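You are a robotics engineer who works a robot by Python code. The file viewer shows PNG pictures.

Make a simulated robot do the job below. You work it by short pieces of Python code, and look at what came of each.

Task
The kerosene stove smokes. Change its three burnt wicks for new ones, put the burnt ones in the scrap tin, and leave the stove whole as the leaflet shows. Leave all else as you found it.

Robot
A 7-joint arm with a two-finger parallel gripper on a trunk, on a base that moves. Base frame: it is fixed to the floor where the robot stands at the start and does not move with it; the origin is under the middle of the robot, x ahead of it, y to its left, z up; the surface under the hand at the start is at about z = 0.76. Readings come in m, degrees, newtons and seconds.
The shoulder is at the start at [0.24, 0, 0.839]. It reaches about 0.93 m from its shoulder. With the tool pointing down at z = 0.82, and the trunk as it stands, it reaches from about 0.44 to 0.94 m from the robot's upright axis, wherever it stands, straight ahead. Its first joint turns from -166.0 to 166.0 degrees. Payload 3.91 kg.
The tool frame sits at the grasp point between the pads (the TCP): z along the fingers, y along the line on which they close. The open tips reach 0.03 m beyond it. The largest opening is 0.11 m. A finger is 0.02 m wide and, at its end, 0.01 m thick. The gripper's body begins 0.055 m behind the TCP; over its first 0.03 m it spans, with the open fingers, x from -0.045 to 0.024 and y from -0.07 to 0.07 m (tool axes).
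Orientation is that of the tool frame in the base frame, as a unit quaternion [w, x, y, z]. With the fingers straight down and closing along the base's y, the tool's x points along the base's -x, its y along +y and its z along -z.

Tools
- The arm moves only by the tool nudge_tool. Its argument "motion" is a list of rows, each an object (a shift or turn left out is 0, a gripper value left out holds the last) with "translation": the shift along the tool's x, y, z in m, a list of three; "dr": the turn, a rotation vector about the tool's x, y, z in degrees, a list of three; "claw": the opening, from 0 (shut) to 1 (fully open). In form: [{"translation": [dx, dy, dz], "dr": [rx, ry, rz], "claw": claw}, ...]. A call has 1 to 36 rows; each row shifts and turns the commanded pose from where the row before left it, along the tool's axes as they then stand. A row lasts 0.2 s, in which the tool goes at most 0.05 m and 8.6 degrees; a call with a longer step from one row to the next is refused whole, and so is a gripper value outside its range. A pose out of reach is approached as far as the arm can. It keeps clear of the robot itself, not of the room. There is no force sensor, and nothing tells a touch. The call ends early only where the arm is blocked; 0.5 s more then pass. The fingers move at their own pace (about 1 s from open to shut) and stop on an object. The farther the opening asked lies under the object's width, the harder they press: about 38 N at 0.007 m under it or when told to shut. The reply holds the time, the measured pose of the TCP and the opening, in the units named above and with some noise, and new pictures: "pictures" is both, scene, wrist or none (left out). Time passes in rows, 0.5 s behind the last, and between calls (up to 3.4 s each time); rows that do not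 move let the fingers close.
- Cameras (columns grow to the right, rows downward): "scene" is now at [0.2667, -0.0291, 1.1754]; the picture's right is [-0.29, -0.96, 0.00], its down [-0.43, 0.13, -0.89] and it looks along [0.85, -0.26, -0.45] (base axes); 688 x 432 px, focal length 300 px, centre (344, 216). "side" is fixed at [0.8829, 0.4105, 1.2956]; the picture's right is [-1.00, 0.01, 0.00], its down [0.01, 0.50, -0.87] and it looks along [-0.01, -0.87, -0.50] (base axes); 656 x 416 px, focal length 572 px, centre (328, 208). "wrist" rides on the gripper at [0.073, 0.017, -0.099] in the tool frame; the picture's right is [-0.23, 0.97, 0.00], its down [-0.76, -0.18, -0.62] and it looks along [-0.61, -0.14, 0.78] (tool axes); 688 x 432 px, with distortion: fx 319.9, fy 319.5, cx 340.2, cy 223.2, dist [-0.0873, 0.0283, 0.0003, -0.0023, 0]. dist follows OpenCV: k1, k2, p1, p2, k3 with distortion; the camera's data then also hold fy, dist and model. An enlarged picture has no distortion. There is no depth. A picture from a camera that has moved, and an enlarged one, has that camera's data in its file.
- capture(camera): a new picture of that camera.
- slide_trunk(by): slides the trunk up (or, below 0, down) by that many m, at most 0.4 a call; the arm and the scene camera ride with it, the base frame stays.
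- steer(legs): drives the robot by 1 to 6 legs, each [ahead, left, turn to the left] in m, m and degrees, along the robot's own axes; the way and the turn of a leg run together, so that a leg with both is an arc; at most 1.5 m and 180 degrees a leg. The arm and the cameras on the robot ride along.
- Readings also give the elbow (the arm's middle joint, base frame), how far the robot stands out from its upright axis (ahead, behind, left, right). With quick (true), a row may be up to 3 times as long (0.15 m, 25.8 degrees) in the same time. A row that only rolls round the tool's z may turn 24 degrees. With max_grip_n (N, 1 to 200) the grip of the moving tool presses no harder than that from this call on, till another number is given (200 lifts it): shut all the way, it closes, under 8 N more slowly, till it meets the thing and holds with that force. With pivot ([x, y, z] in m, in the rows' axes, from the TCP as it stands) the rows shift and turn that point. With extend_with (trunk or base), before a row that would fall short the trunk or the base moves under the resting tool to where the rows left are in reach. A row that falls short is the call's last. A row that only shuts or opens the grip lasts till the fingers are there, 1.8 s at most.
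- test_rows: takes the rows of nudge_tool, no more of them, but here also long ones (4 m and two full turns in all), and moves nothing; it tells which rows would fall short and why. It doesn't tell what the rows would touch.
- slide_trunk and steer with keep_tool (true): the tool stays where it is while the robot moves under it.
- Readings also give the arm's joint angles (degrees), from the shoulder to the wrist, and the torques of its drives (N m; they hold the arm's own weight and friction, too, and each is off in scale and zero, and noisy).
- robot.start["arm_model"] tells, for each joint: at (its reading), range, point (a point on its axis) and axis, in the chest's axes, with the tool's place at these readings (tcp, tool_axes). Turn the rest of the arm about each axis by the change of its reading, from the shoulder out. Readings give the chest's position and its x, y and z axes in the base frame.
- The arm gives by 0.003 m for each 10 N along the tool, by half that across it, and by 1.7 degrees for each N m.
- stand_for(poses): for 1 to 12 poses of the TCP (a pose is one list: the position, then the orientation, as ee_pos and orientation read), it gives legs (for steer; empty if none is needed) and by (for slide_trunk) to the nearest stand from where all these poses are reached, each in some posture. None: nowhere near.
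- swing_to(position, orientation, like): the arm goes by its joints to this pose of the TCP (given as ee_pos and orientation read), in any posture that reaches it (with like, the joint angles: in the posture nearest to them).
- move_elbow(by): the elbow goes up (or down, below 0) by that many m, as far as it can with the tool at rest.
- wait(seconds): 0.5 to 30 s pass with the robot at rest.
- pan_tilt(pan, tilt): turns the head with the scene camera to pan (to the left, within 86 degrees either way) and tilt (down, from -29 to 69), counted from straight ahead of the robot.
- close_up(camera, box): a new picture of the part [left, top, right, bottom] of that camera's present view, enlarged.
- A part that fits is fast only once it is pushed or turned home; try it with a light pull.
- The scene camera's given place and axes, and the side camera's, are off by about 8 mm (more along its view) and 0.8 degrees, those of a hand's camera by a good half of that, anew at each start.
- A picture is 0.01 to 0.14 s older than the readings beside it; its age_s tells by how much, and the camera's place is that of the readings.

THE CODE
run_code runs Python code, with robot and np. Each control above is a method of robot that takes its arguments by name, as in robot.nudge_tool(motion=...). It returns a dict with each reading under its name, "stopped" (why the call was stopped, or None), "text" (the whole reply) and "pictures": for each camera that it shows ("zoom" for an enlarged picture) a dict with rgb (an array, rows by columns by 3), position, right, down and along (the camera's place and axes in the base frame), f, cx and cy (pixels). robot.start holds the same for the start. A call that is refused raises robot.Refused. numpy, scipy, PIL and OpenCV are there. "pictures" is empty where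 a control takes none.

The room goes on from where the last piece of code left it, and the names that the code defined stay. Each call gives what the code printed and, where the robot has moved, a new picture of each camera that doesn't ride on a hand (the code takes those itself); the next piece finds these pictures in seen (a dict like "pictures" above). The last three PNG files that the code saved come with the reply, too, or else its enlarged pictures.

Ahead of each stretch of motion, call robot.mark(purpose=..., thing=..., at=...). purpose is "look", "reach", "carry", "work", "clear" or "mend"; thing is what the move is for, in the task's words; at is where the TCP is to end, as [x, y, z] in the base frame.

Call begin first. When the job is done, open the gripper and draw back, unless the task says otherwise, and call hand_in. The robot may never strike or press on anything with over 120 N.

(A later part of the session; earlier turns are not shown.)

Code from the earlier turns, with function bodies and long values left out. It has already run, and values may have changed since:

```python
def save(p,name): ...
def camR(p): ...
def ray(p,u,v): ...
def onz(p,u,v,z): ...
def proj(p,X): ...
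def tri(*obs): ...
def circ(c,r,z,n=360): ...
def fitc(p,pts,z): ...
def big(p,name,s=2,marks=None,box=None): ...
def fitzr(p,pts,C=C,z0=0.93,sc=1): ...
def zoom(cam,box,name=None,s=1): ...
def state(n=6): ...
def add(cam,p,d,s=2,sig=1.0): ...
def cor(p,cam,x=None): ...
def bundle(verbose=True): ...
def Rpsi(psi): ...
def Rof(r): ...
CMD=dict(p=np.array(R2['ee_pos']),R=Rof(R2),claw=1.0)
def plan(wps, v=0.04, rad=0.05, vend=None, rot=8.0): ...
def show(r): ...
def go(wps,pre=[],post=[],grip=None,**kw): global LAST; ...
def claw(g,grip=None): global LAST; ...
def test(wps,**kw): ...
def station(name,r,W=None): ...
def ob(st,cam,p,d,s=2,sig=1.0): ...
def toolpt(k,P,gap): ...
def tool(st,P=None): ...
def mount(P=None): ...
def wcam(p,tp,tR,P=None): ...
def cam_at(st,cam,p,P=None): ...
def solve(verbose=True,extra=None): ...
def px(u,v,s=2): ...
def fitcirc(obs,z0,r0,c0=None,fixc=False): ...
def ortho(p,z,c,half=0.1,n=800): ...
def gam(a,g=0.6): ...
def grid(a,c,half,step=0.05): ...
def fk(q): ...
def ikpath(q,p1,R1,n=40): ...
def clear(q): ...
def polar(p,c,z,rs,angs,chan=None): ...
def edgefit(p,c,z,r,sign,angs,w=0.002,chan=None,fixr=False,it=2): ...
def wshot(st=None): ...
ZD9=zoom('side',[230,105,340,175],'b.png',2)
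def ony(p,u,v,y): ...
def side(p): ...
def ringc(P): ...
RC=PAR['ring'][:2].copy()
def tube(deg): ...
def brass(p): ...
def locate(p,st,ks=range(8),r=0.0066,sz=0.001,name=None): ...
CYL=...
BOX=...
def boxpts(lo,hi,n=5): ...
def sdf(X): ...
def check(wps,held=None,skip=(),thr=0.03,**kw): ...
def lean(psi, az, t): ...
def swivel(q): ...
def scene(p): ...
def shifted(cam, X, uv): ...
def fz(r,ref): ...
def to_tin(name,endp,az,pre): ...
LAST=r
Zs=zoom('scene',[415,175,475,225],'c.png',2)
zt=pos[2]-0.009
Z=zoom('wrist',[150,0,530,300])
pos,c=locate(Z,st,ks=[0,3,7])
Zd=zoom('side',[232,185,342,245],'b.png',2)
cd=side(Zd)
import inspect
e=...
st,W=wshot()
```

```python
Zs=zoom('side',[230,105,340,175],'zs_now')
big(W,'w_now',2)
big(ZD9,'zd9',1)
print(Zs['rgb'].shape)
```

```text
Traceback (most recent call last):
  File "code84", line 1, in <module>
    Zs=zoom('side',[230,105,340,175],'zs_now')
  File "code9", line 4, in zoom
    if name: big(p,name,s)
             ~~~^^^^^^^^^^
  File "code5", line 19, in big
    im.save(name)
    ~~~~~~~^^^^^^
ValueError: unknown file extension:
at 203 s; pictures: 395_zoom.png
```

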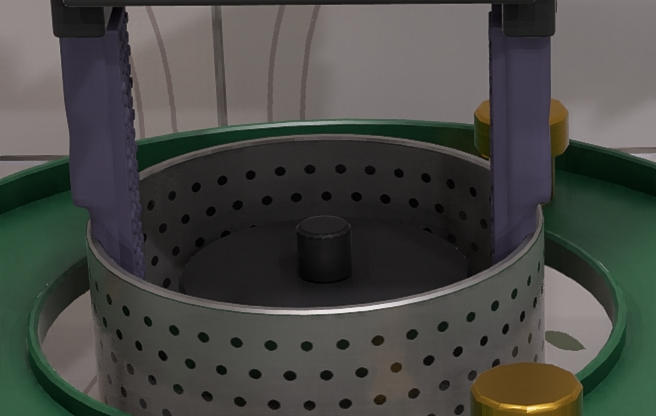

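```python
Zs=zoom('side',[230,105,340,175],'zs_now.png')
big(W,'w_now.png',2)
big(ZD9,'zd9.png',1)
```

```text
at 203 s; pictures: zs_now.png, w_now.png, zd9.png
```

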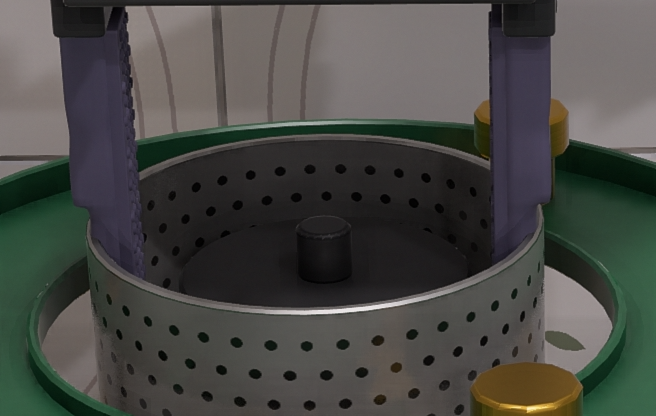

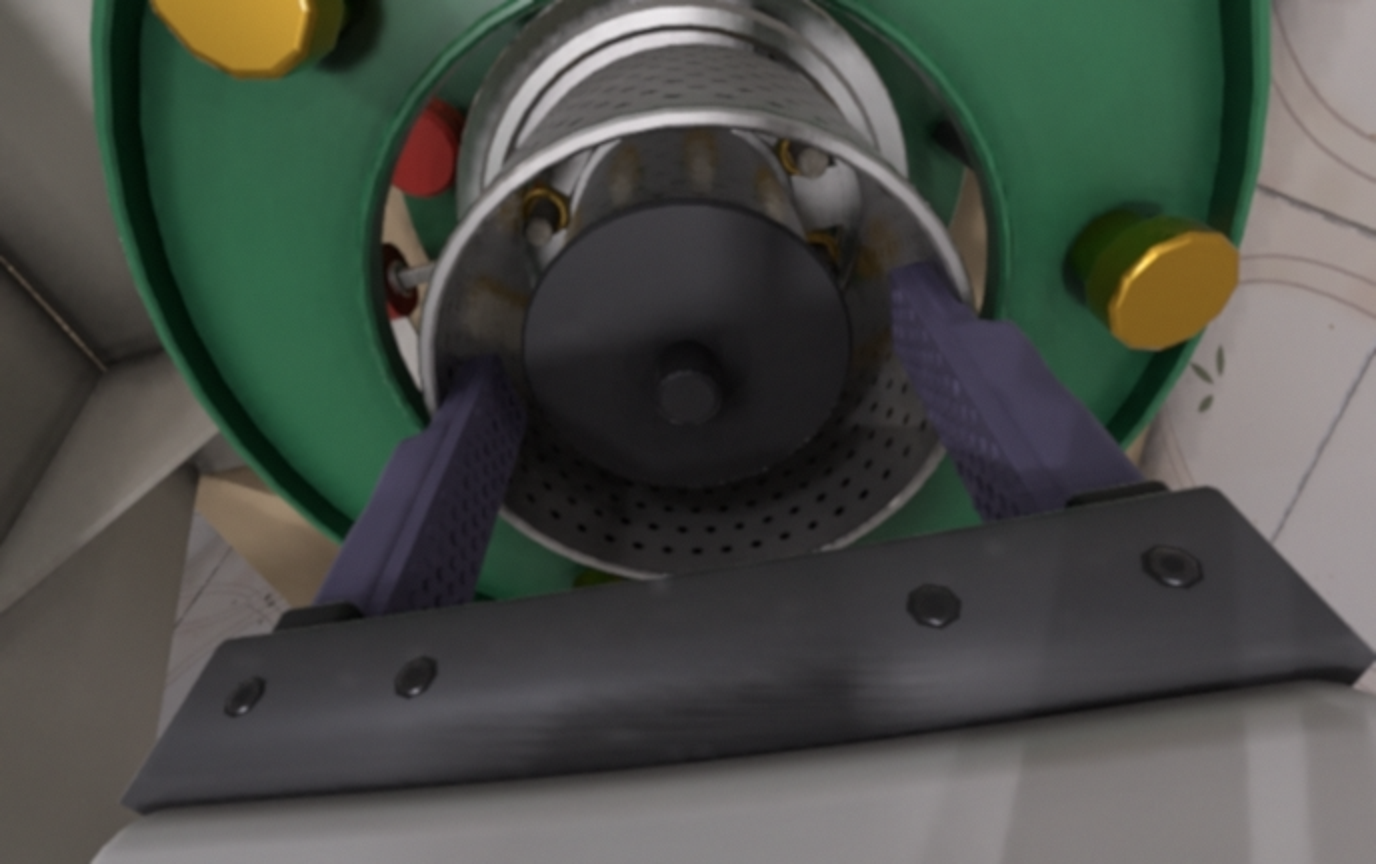

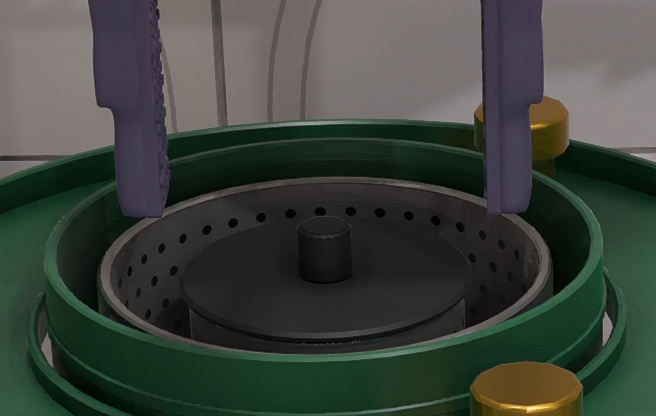

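```python
ref=list(LAST['joint torques'])
robot.mark(purpose='carry',thing='outer sleeve',at=[0.9392,-0.3832,0.954])
go([(np.array([0.9392,-0.3832,0.9635]),None,None),(np.array([0.9392,-0.3832,0.9545]),None,None)],v=0.02,rad=0.001)
print(fz(LAST,ref))
Zs=zoom('side',[230,105,340,175],'zs_now.png')
st,W=wshot()
big(W,'w_now.png',2)
```

```text
t 204.1 pos [0.9386, -0.3813, 0.9563] err mm [-0.6  1.9  1.8] rot err [-0.08 -0.24  0.32] gap 0.0884 stopped None
   q [64.2, 101.9, -98.8, 88.6, -77.8, 81.5, -67.8] tq [-0.27, 20.02, 8.88, -2.55, 0.05, 0.0, -0.02] elbow [0.5944, -0.4888, 1.2057] chest z 1.1373
-3.6
at 204 s; pictures: scene, side, zs_now.png, w_now.png
```

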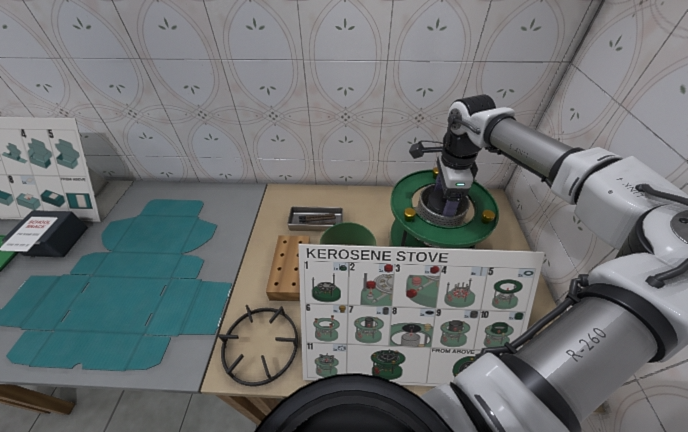

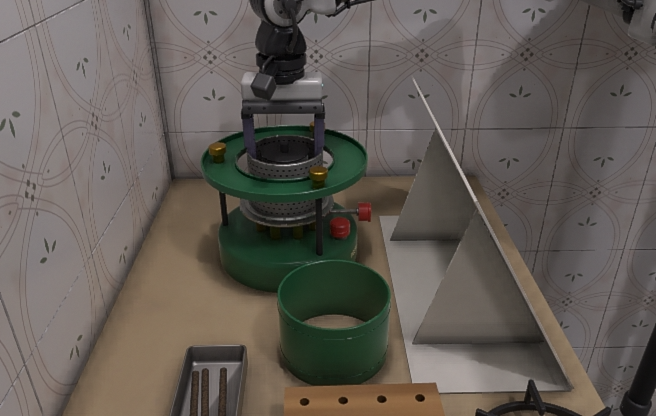

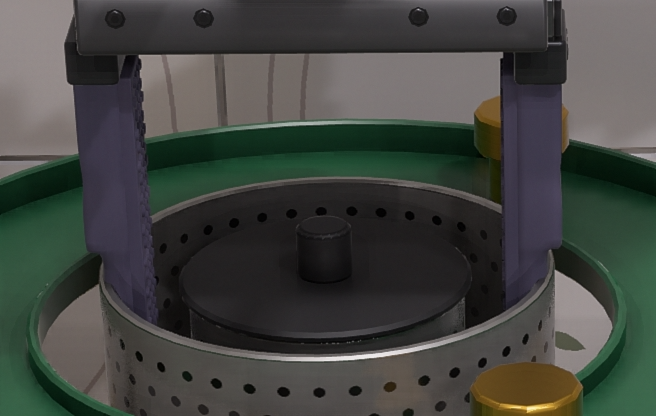

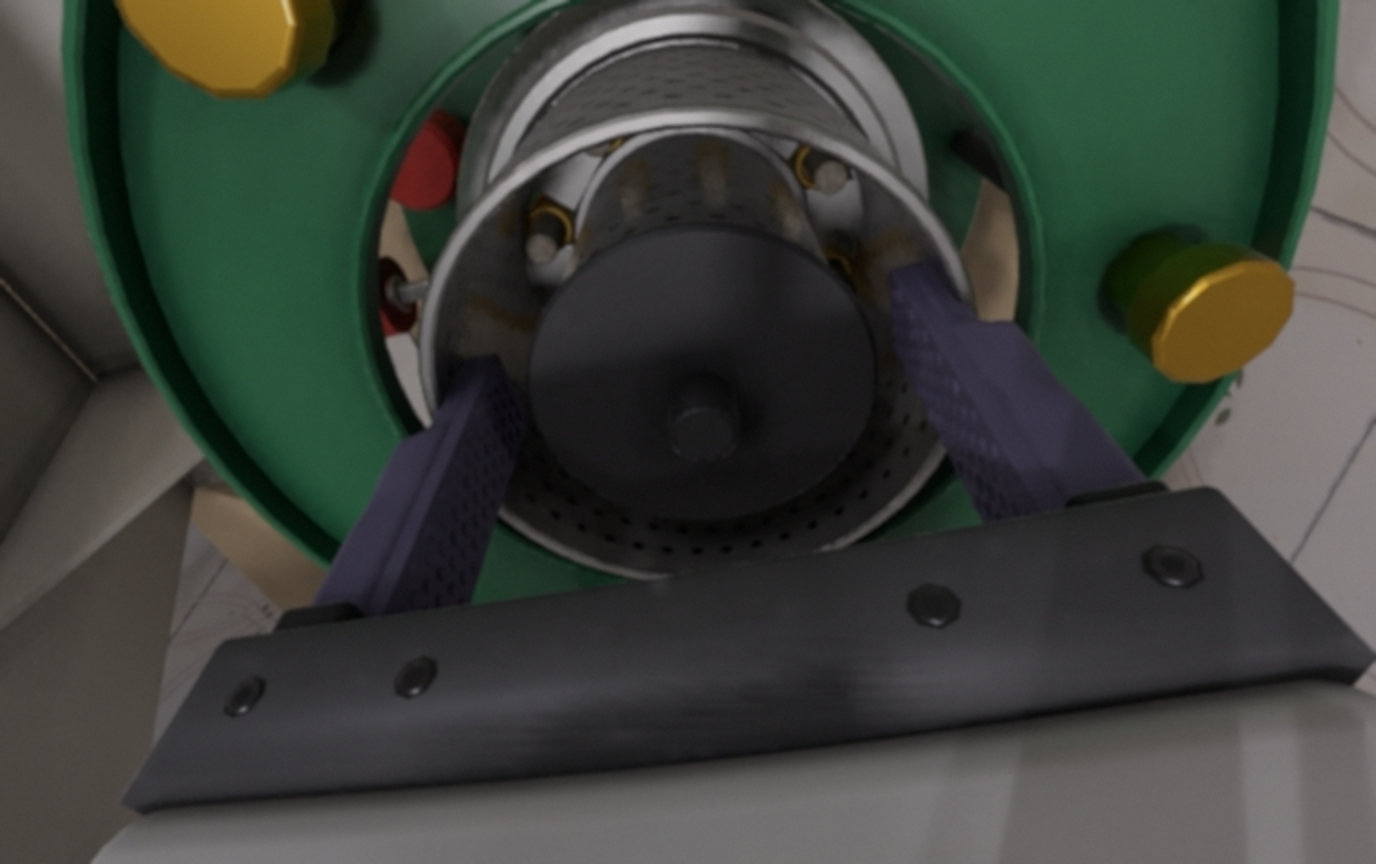

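```python
robot.mark(purpose='work',thing='outer sleeve',at=[0.9402,-0.3832,0.9535])
go([(np.array([0.9403,-0.3834,0.9533]),None,None)],v=0.02,rad=0.001)
print(fz(LAST,ref))
Zs=zoom('side',[230,105,340,175],'zs_now.png')
st,W=wshot()
Zw=zoom('wrist',[220,0,480,163],'zw_now.png')
```

```text
t 204.6 pos [0.939, -0.3816, 0.9563] err mm [-1.3  1.8  3. ] rot err [-0.08 -0.24  0.32] gap 0.0884 stopped None
   q [64.0, 101.9, -98.9, 88.4, -77.8, 81.5, -67.9] tq [-0.91, 18.34, 7.79, -2.44, -0.28, -0.33, -0.02] elbow [0.5973, -0.4854, 1.2069] chest z 1.1374
-7.1
at 205 s; pictures: scene, side, zs_now.png, zw_now.png
```

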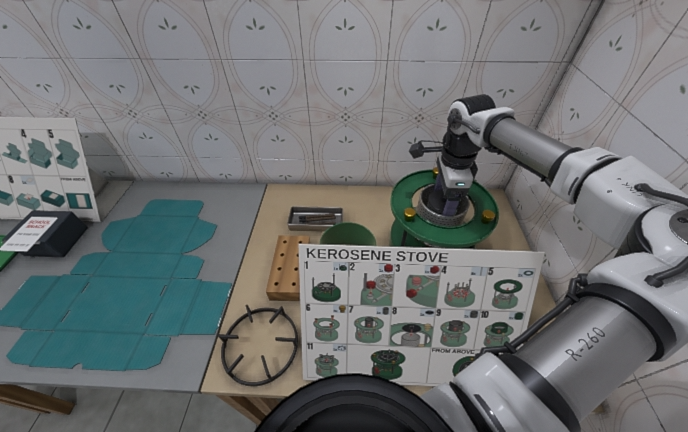

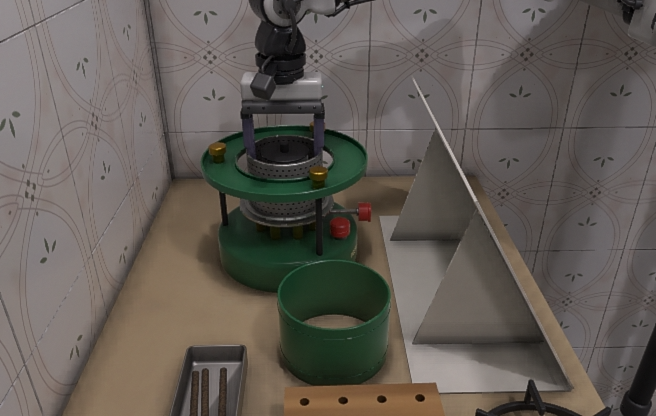

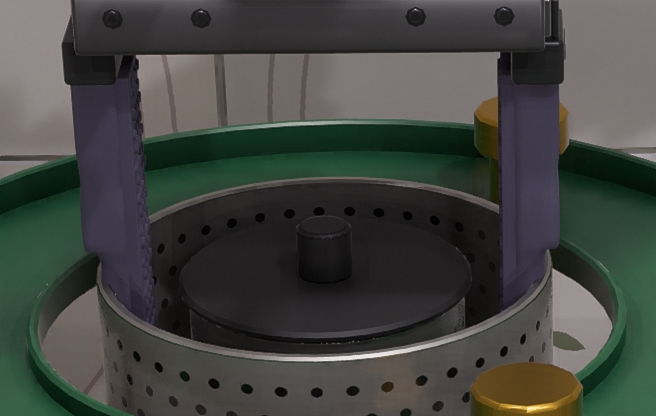

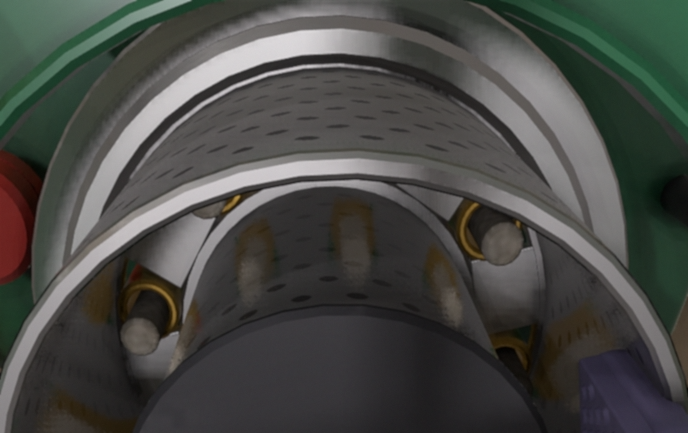

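```python
print(CYL); print(BOX)
wps=[(np.array([0.9403,-0.3834,1.03]),None,None),(np.array([0.875,-0.13,1.03]),-160,0.2),(np.array([0.8601,-0.0924,0.97]),-170,0.2),(np.array([0.8601,-0.0924,0.90]),-170,0.2)]
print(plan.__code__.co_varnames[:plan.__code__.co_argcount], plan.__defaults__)
c0=CMD['claw']; CMD['claw']=0.712
try:
    print(check(wps,thr=0.03,v=0.15,rad=0.04))
finally:
    CMD['claw']=c0
print(clear(LAST['joint angles']), swivel(LAST['joint angles']))
```

```text
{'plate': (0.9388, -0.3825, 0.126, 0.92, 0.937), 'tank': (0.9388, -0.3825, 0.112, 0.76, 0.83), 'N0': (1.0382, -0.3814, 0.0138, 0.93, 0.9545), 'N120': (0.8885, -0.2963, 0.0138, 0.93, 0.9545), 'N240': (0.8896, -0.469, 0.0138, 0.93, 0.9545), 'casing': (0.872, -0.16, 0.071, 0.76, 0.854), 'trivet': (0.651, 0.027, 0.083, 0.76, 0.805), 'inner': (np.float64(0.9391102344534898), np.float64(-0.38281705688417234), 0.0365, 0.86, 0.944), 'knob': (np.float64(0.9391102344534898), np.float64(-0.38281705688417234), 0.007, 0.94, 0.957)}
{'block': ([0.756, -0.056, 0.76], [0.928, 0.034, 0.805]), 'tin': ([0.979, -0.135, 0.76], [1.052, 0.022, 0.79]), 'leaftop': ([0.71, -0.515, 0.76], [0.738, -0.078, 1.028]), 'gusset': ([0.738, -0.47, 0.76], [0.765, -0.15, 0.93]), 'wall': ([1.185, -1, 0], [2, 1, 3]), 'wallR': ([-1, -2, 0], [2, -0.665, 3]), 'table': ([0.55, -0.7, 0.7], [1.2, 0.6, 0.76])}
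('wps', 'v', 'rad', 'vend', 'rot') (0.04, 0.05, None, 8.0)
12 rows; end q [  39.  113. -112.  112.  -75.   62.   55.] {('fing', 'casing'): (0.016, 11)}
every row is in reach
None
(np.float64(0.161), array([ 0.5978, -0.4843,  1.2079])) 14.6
at 205 s; pictures: scene, side
```

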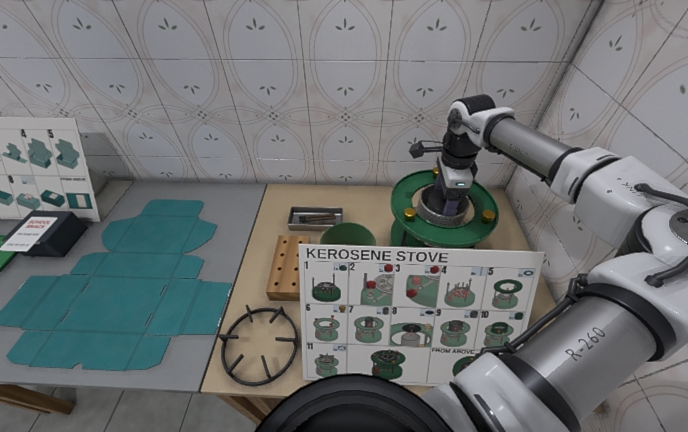

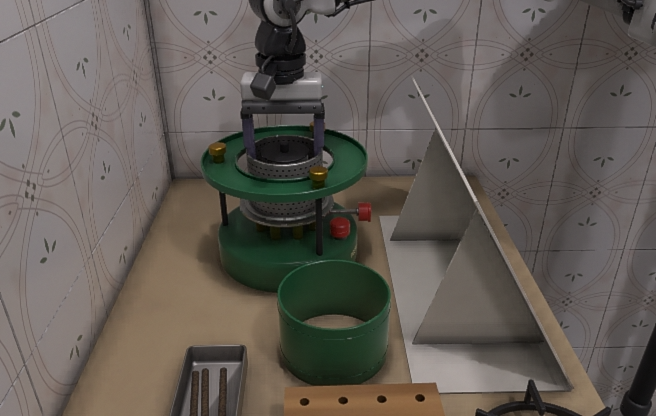

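```python
print(clear([39,113,-112,112,-75,62,55]))
CYL['outer']=(0.9391,-0.3828,0.0575,0.86,0.947)
robot.mark(purpose='clear',thing='outer sleeve',at=[0.9403,-0.3834,1.03])
claw(0.712)
Zs=zoom('side',[230,105,340,175],'zs_now.png')
```

```text
(np.float64(0.146), array([ 0.6933, -0.3681,  1.2675]))
t 205.2 pos [0.9413, -0.3816, 0.9549] err mm [1.  1.8 1.6] rot err [-0.08 -0.08  0.32] gap 0.0782 stopped None
   q [63.8, 101.7, -99.0, 88.3, -77.9, 81.4, -67.9] tq [0.36, 21.37, 9.33, -2.46, -0.01, 0.06, -0.03] elbow [0.5968, -0.4857, 1.2046] chest z 1.1371
at 205 s; pictures: scene, side, zs_now.png
```

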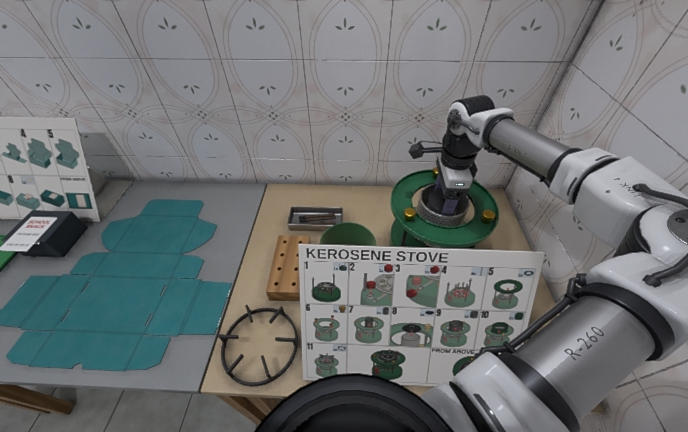

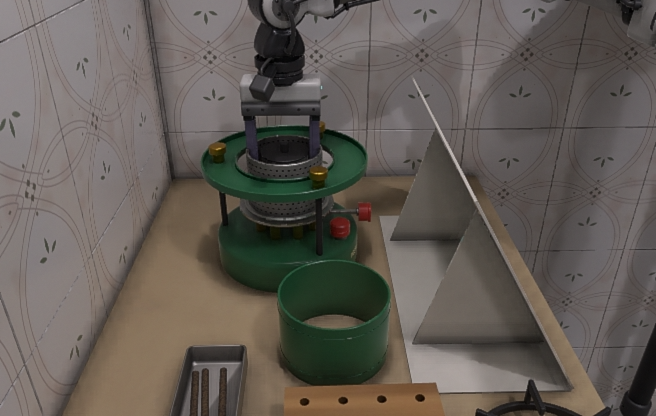

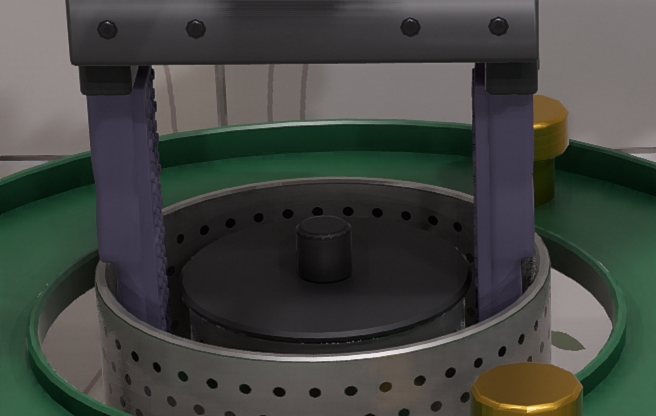

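```python
robot.mark(purpose='reach',thing='green casing',at=[0.8601,-0.0924,0.8696])
wps=[(np.array([0.9390,-0.3834,0.965]),None,None),(np.array([0.9390,-0.3834,1.03]),None,None),(np.array([0.875,-0.13,1.03]),-160,0.2),(np.array([0.8601,-0.0924,0.97]),-170,0.2),(np.array([0.8601,-0.0924,0.895]),-170,0.2)]
check(wps,thr=0.02,v=0.04,rad=0.03)
rows,end=plan(wps,v=0.04,rad=0.03)
print(len(rows)); 
for r_ in rows: print(np.round(r_.get('translation'),4), np.round(r_.get('dr',[0,0,0]),1), r_.get('claw'))
```

```text
16 rows; end q [  39.  113. -113.  112.  -76.   61.   55.] {('fing', 'plate'): (0.007, 0), ('fing', 'casing'): (0.011, 15), ('fing', 'inner'): (-0.0, 0), ('fing', 'knob'): (-0.004, 0), ('fing', 'outer'): (-0.003, 0)}
every row is in reach
16
[ 0.     -0.0013 -0.0205] [0. 0. 0.] 0.712
[ 0.0012 -0.0003 -0.0373] [0. 0. 0.] 0.712
[ 0.0174 -0.0044 -0.0177] [0.  0.  4.8] 0.2
[ 0.0253 -0.0087 -0.0012] [0.  0.  7.5] 0.2
[ 0.025  -0.0124  0.    ] [0.  0.  7.5] 0.2
[ 0.0231 -0.0156  0.    ] [0.  0.  7.5] 0.2
[ 0.0209 -0.0185  0.    ] [0.  0.  7.5] 0.2
[ 0.0183 -0.021   0.    ] [0.  0.  7.5] 0.2
[ 0.0154 -0.0232  0.    ] [0.  0.  7.5] 0.2
[ 0.0123 -0.0251  0.    ] [0.  0.  7.5] 0.2
[ 0.0088 -0.0261  0.0007] [0.  0.  7.5] 0.2
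[ 0.004  -0.0255  0.0115] [0. 0. 7.] 0.2
[-0.0009 -0.0224  0.0297] [0.  0.  5.3] 0.2
[-0.0018 -0.0116  0.0352] [0. 0. 3.] 0.2
[-0.0002 -0.0008  0.0373] [0. 0. 0.] 0.2
[0.     0.     0.0206] [0. 0. 0.] 0.2
at 205 s; pictures: scene, side
```

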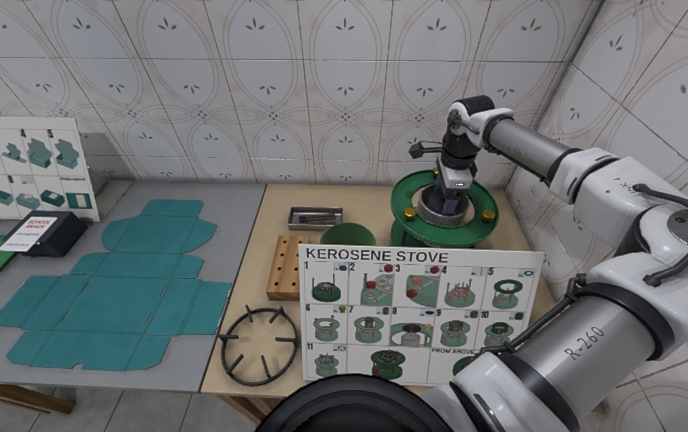

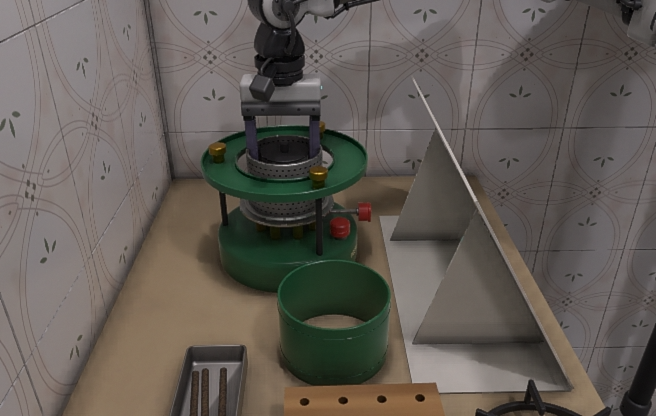

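```python
wps=[(np.array([0.9390,-0.3834,0.962]),None,None),(np.array([0.9390,-0.3834,1.03]),None,None),(np.array([0.923,-0.32,1.03]),-107.5,None),(np.array([0.875,-0.13,1.03]),-160,0.2),(np.array([0.8601,-0.0924,0.97]),-170,0.2),(np.array([0.8601,-0.0924,0.895]),-170,0.2)]
go(wps,v=0.035,rad=0.03)
print(clear(LAST['joint angles']))
st,W=wshot()
big(W,'w_now.png',2)
Zs2=zoom('side',[260,220,410,315],'zs_now.png')
Zs=zoom('side',[230,105,340,175],'zs_stove.png')
```

```text
t 208.9 pos [0.8589, -0.0918, 0.8967] err mm [-1.2  0.6  1.7] rot err [0.11 0.01 0.21] gap 0.0219 stopped None
   q [42.5, 101.8, -103.9, 112.4, -84.0, 72.7, 57.2] tq [-0.01, 17.66, 8.88, -1.12, -0.09, 0.04, -0.05] elbow [0.6943, -0.3985, 1.2064] chest z 1.1385
(np.float64(0.129), array([ 0.6955, -0.3957,  1.2043]))
at 209 s; pictures: scene, side, w_now.png, zs_now.png, zs_stove.png
```

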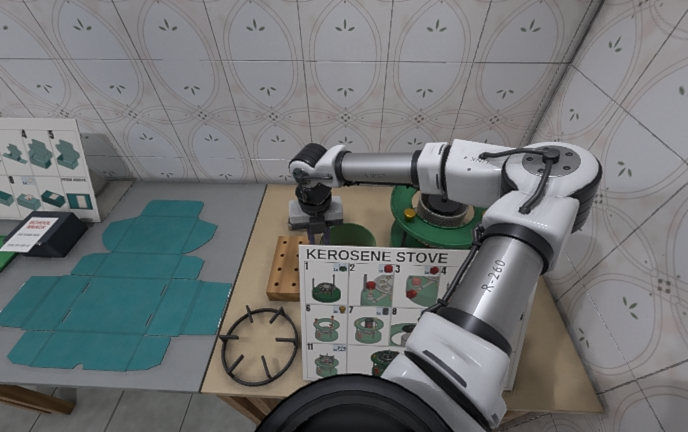

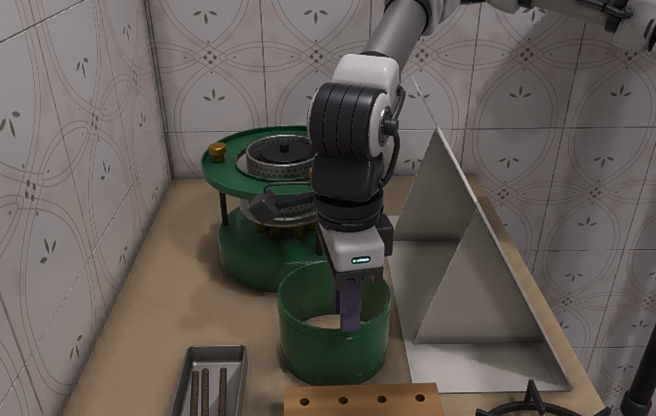

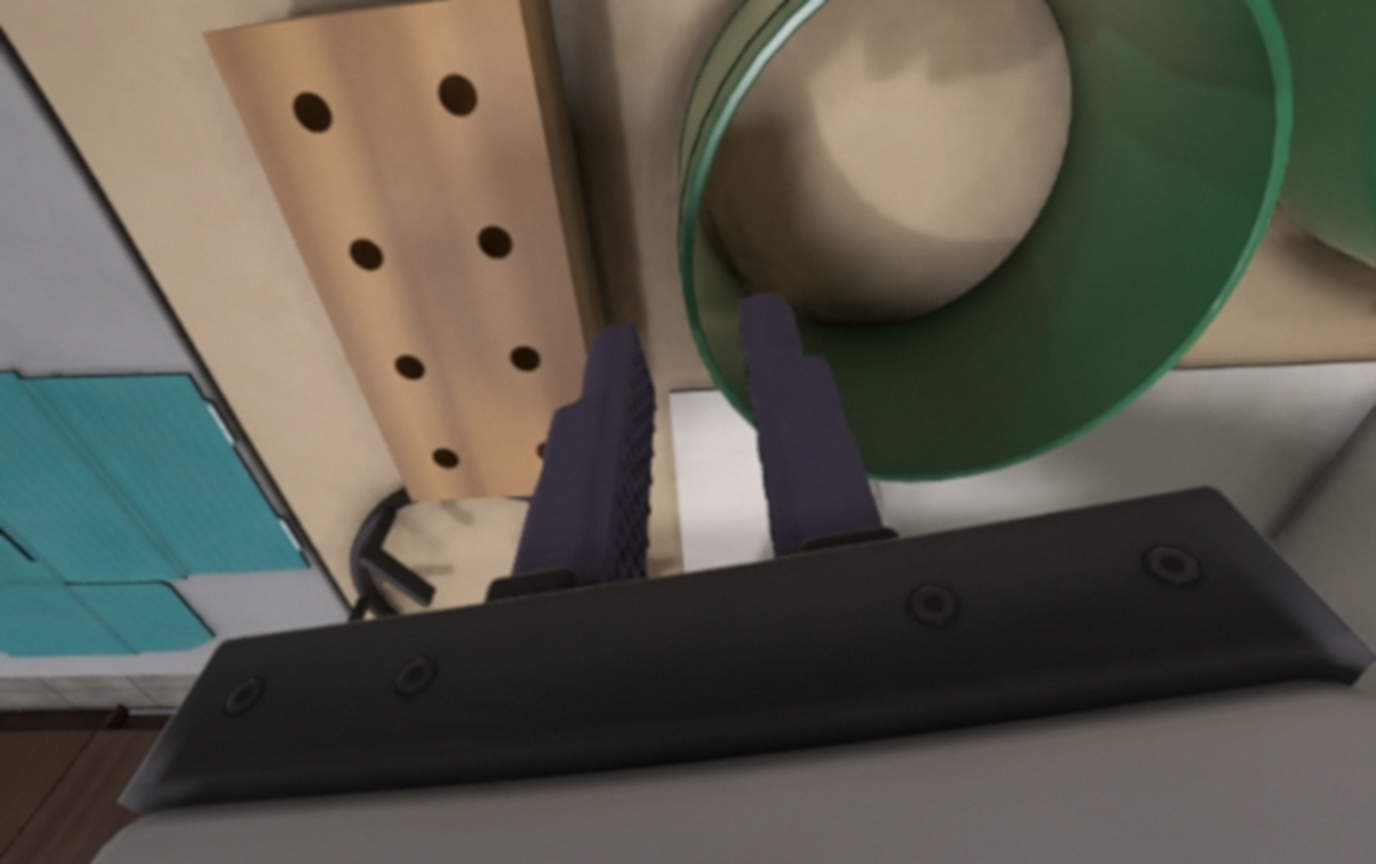

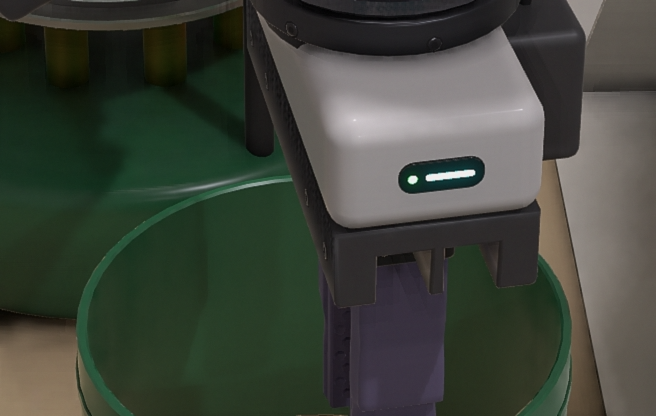

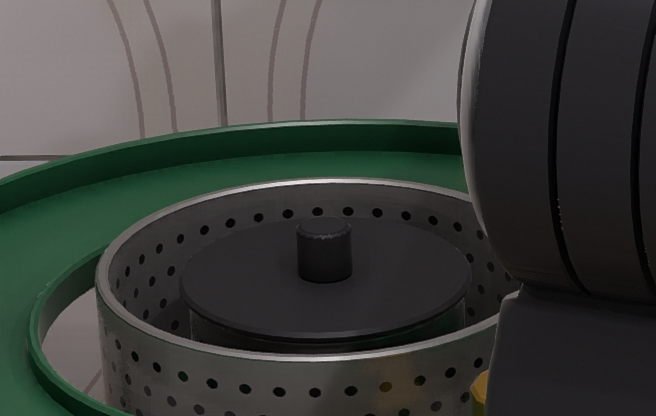

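```python
cw=cam_at(st,'wrist',W)
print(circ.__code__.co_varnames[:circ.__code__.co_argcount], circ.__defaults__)
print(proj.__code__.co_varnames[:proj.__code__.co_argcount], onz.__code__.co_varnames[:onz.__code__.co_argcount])
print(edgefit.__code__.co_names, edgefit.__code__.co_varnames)
print(cw.keys())
```

```text
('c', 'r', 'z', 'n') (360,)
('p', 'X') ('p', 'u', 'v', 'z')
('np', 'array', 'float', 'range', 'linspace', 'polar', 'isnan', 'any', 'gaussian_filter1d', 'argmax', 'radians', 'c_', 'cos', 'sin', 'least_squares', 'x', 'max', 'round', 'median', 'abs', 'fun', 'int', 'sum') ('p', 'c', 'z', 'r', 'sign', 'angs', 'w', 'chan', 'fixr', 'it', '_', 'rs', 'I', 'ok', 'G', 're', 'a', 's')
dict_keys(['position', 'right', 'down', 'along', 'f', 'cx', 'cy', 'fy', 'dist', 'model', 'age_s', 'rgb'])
at 209 s; pictures: none, as the robot has not moved
```

```python
c=np.array([0.872,-0.160])
big(cw,'w_now.png',2,marks=[(circ(c,0.0705,0.8537,120),'red'),(circ(c,0.0675,0.8537,120),'yellow'),(circ(c,0.0675,0.7605,120),'cyan')])
for (u,v) in [(689,290),(720,390),(1280,120),(1200,335),(900,480),(760,45)]:
    print(np.round(onz(cw,*px(u,v),0.8537),4))
P=np.array([onz(cw,*px(u,v),0.8537) for (u,v) in [(689,290),(720,385),(1282,120),(1200,333),(900,477),(760,60),(695,190)]])
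from scipy.optimize import least_squares
s=least_squares(lambda x: np.hypot(P[:,0]-x[0],P[:,1]-x[1])-x[2],[0.872,-0.16,0.069]); print(s.x, s.fun)
```

```text
[ 0.868  -0.0908  0.8537]
[ 0.8391 -0.0977  0.8537]
[ 0.9022 -0.2175  0.8537]
[ 0.8507 -0.2234  0.8537]
[ 0.8042 -0.1511  0.8537]
[ 0.9186 -0.1069  0.8537]
[ 0.872  -0.1581  0.0675] [-0.0002  0.0005 -0.0005  0.0007 -0.0006 -0.0001  0.0002]
at 209 s; pictures: w_now.png
```

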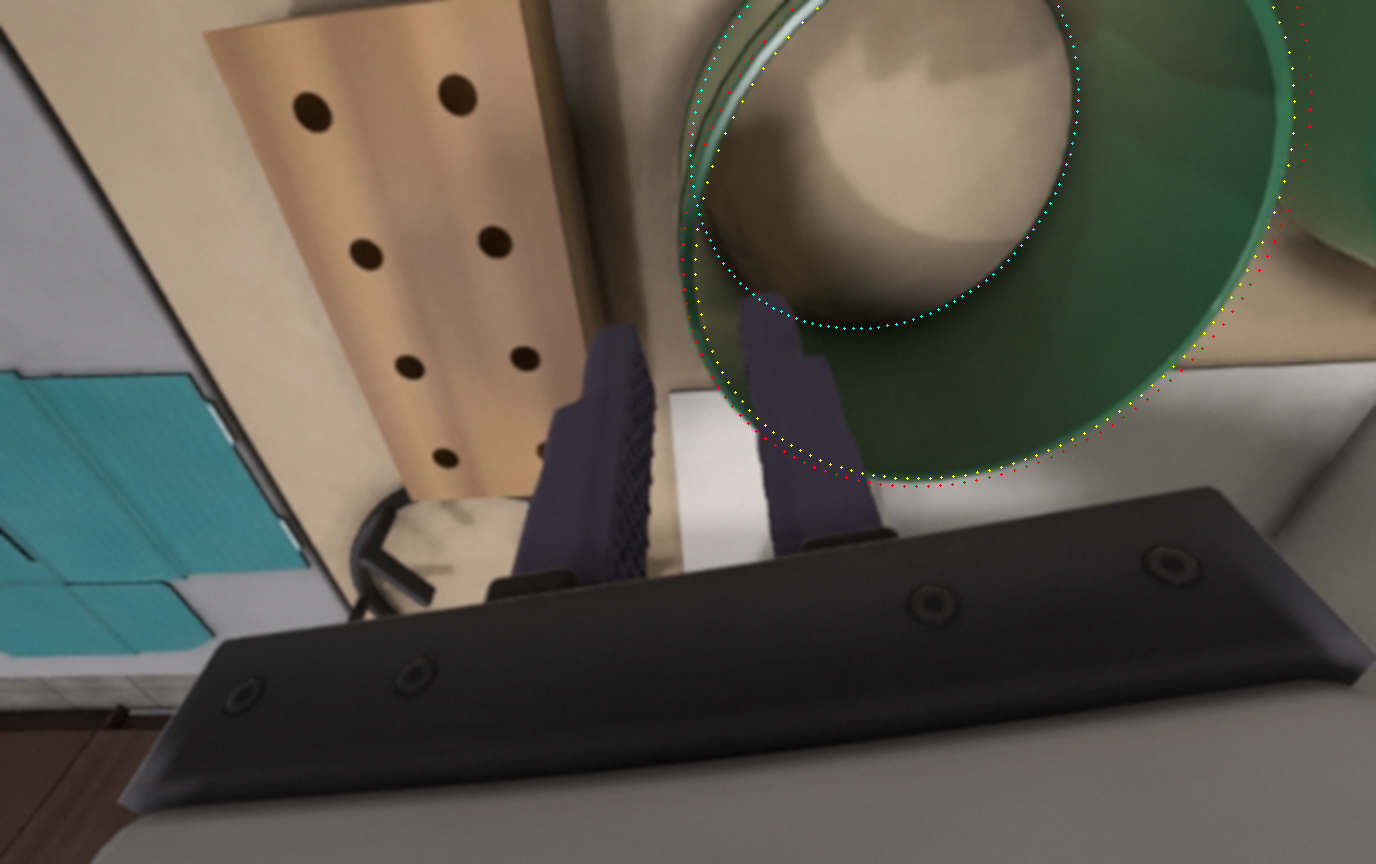

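```python
go([(np.array([0.8603,-0.0920,0.8690]),None,None)],v=0.025,rad=0.01)
refc=list(LAST['joint torques'])
claw(0,grip=200)
st,W=wshot()
big(W,'w_now.png',2)
Zs2=zoom('side',[270,290,400,390],'zs_now.png')
```

```text
t 209.6 pos [0.86, -0.0922, 0.8723] err mm [-0.3 -0.2  3.3] rot err [0.11 0.01 0.21] gap 0.0219 stopped None
   q [41.7, 99.8, -106.6, 111.8, -86.7, 70.9, 57.7] tq [0.73, 18.67, 8.85, -0.32, -0.07, 0.04, 0.01] elbow [0.6973, -0.3944, 1.1906] chest z 1.1385
t 210.8 pos [0.8598, -0.0923, 0.8725] err mm [-0.5 -0.3  3.5] rot err [0.11 0.01 0.1 ] gap 0.003 stopped None
   q [41.7, 99.9, -106.6, 111.8, -86.7, 70.9, 57.9] tq [0.46, 18.9, 9.48, -0.54, -0.24, 0.01, 0.01] elbow [0.6966, -0.394, 1.1906] chest z 1.1385
at 211 s; pictures: scene, side, w_now.png, zs_now.png
```

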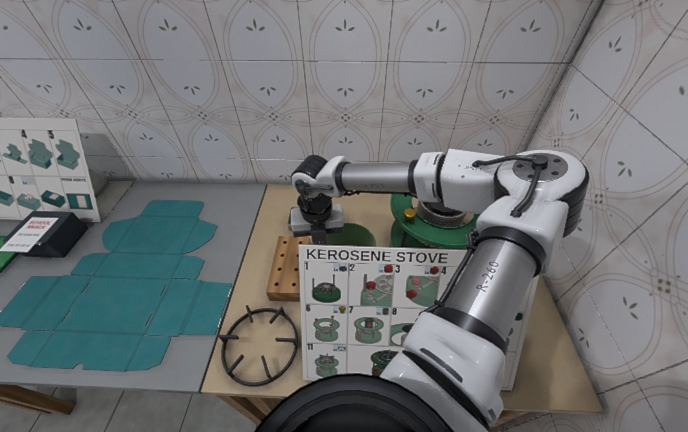

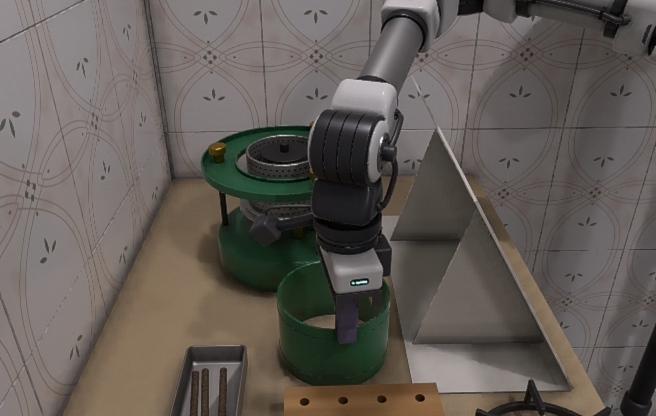

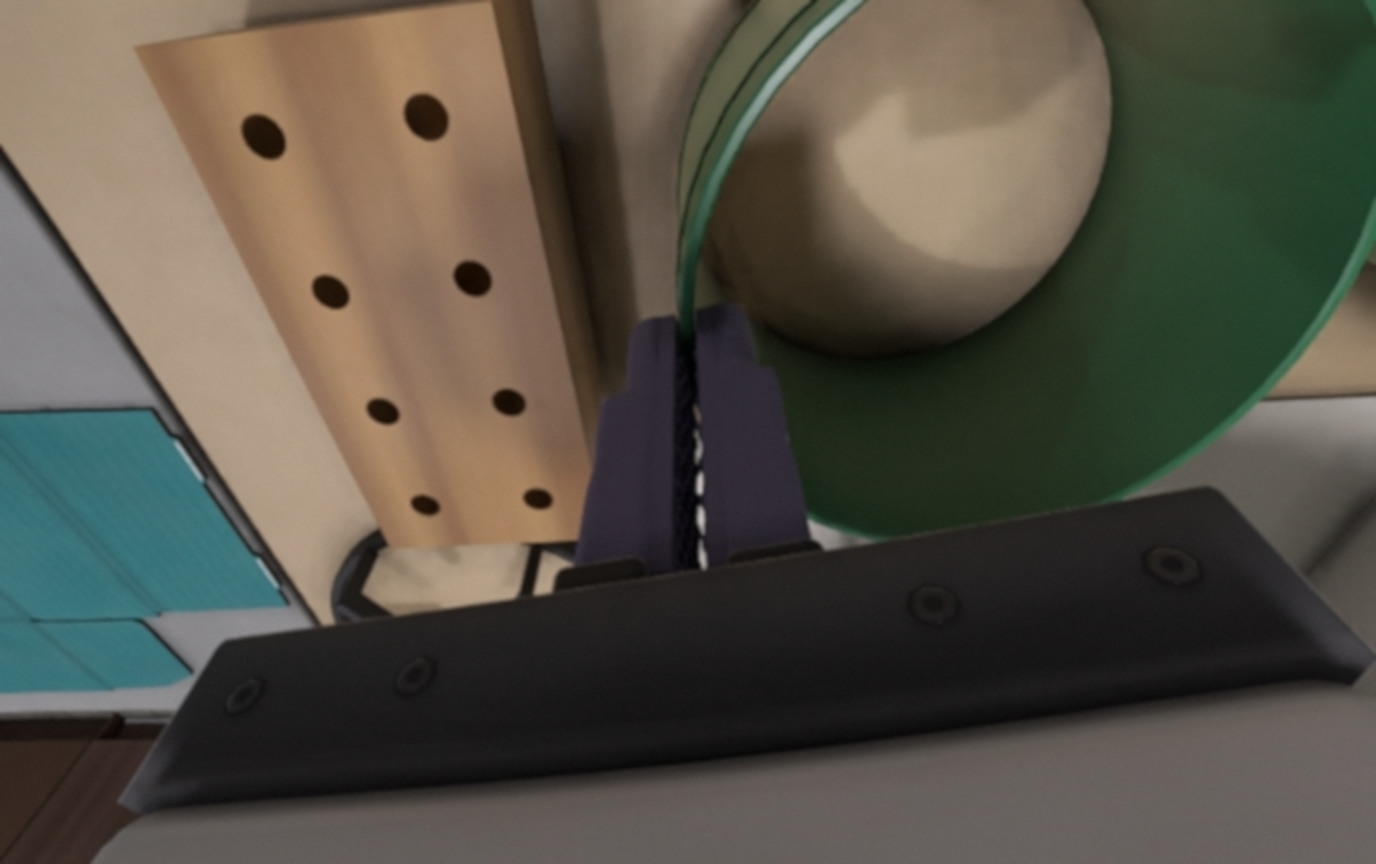

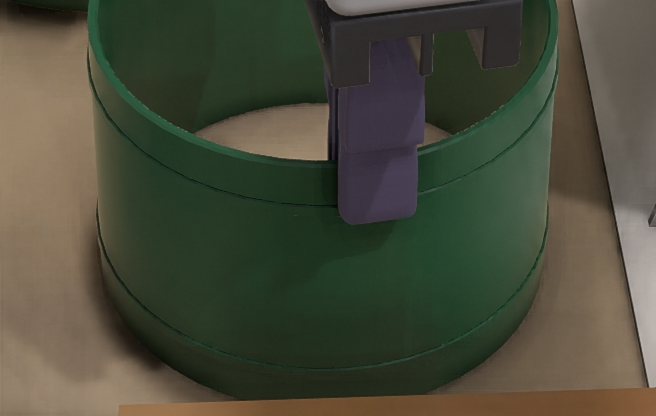

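```python
CYL.pop('casing',None)
Rn=CMD['R']; pn=np.array([0.860,-0.0922,0.872])
pts=np.vstack([circ(np.array([0.872,-0.160]),0.069,z,24) for z in (0.7625,0.79,0.82,0.852)])
HELD=((pts-pn)@Rn,0.002)
wps=[(np.array([0.8603,-0.0920,1.095]),None,None),(np.array([0.8712,-0.3832,1.095]),-90,None),(np.array([0.8712,-0.3832,1.076]),-90,None)]
check(wps,held=HELD,thr=0.03,v=0.035,rad=0.03,rot=6)
```

```text
21 rows; end q [ 74.  99. -77.  99. -79. 101. -63.] {('held', 'plate'): (0.028, 20), ('held', 'N0'): (0.018, 20), ('held', 'N120'): (0.02, 20), ('held', 'N240'): (0.019, 20), ('held', 'knob'): (0.027, 15), ('held', 'outer'): (0.02, 20), ('held', 'table'): (0.017, 0)}
every row is in reach
at 211 s; pictures: scene, side
```

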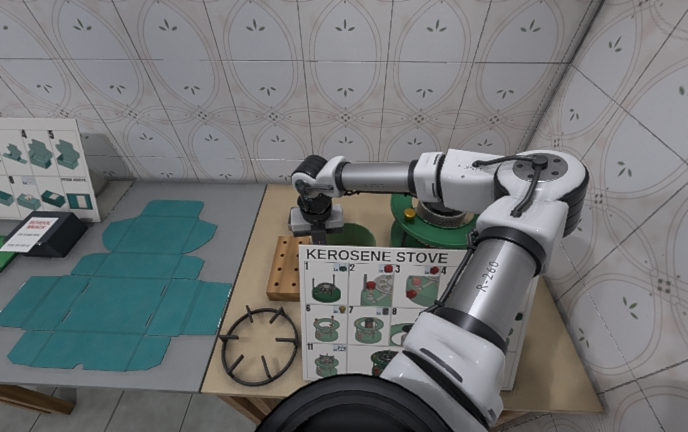

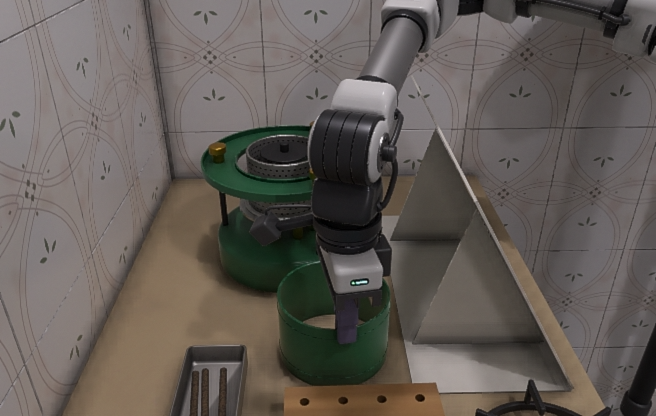

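```python
print(clear([74,99,-77,99,-79,101,-63]))
robot.mark(purpose='carry',thing='green casing',at=[0.8712,-0.3832,0.968])
wps=[(np.array([0.8603,-0.0920,1.098]),None,None),(np.array([0.8712,-0.3832,1.098]),-90,None),(np.array([0.8712,-0.3832,1.062]),-90,None)]
go(wps,v=0.033,rad=0.025,rot=6)
print(clear(LAST['joint angles']))
st,W=wshot()
big(W,'w_now.png',2)
Zs2=zoom('side',[200,75,380,189],'zs_now.png')
```

```text
(np.float64(0.214), array([ 0.5424, -0.5133,  1.2031]))
t 215.7 pos [0.8688, -0.3816, 1.0621] err mm [-2.4  1.6  0.1] rot err [-0.41 -0.08 -0.  ] gap 0.003 stopped None
   q [74.6, 101.0, -80.3, 100.1, -77.6, 97.5, -62.9] tq [0.02, 19.24, 10.57, -1.76, -0.09, -0.07, 0.04] elbow [0.5349, -0.5103, 1.216] chest z 1.1389
(np.float64(0.215), array([ 0.5388, -0.5125,  1.2135]))
at 216 s; pictures: scene, side, w_now.png, zs_now.png
```

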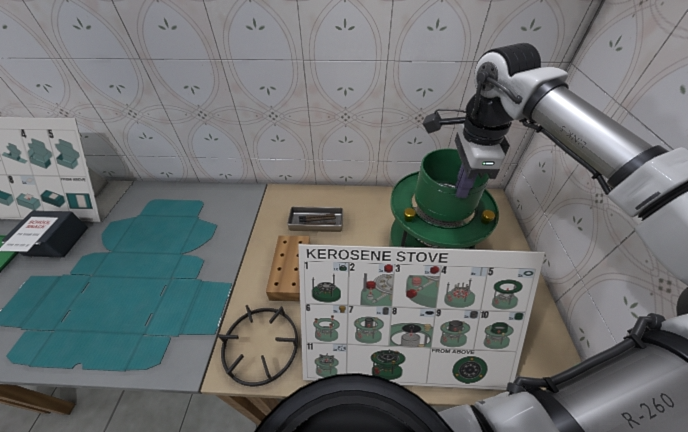

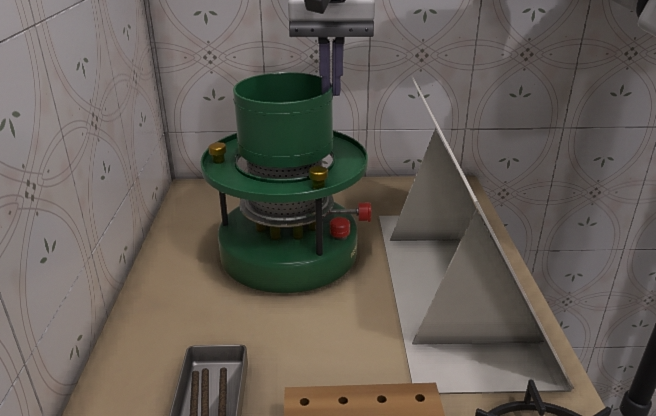

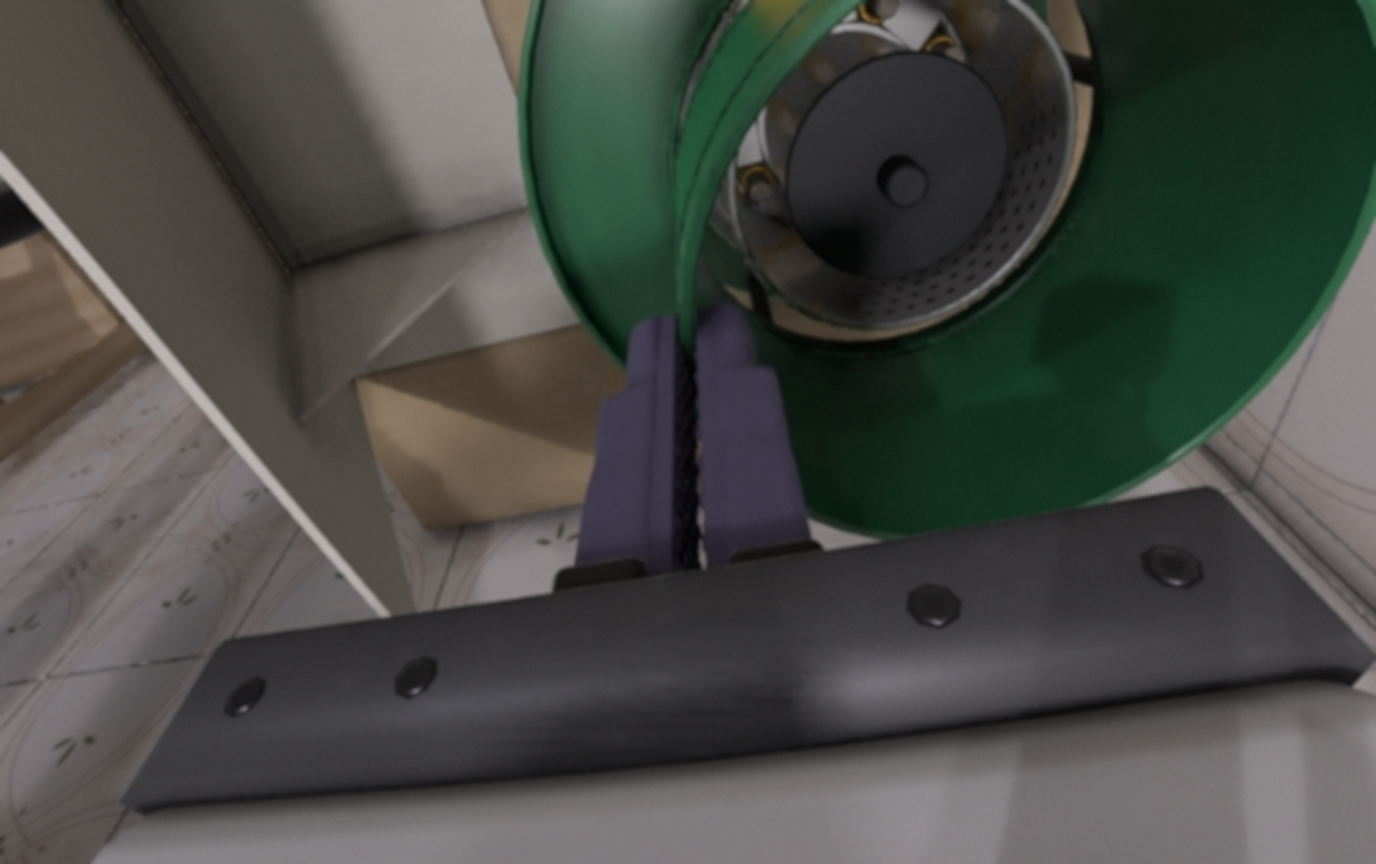

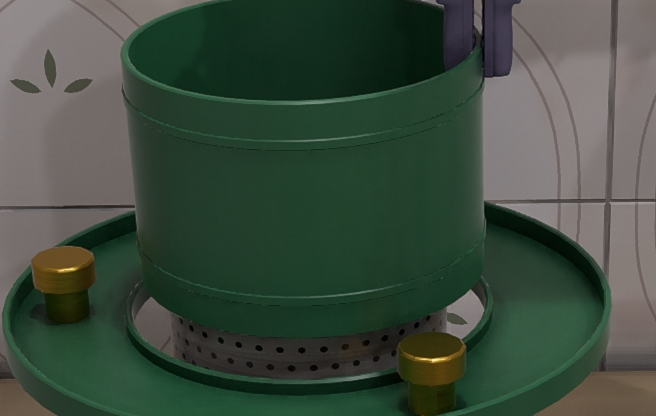

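```python
ZA=zoom('side',[230,120,340,190],'za.png')
ZB=zoom('scene',[400,180,490,237],'zb.png')
ZC=zoom('wrist',[320,0,580,190],'zc.png')
print(ZA['rgb'].shape,ZB['rgb'].shape,ZC['rgb'].shape)
```

```text
(416, 656, 3) (432, 688, 3) (433, 688, 3)
at 216 s; pictures: za.png, zb.png, zc.png
```

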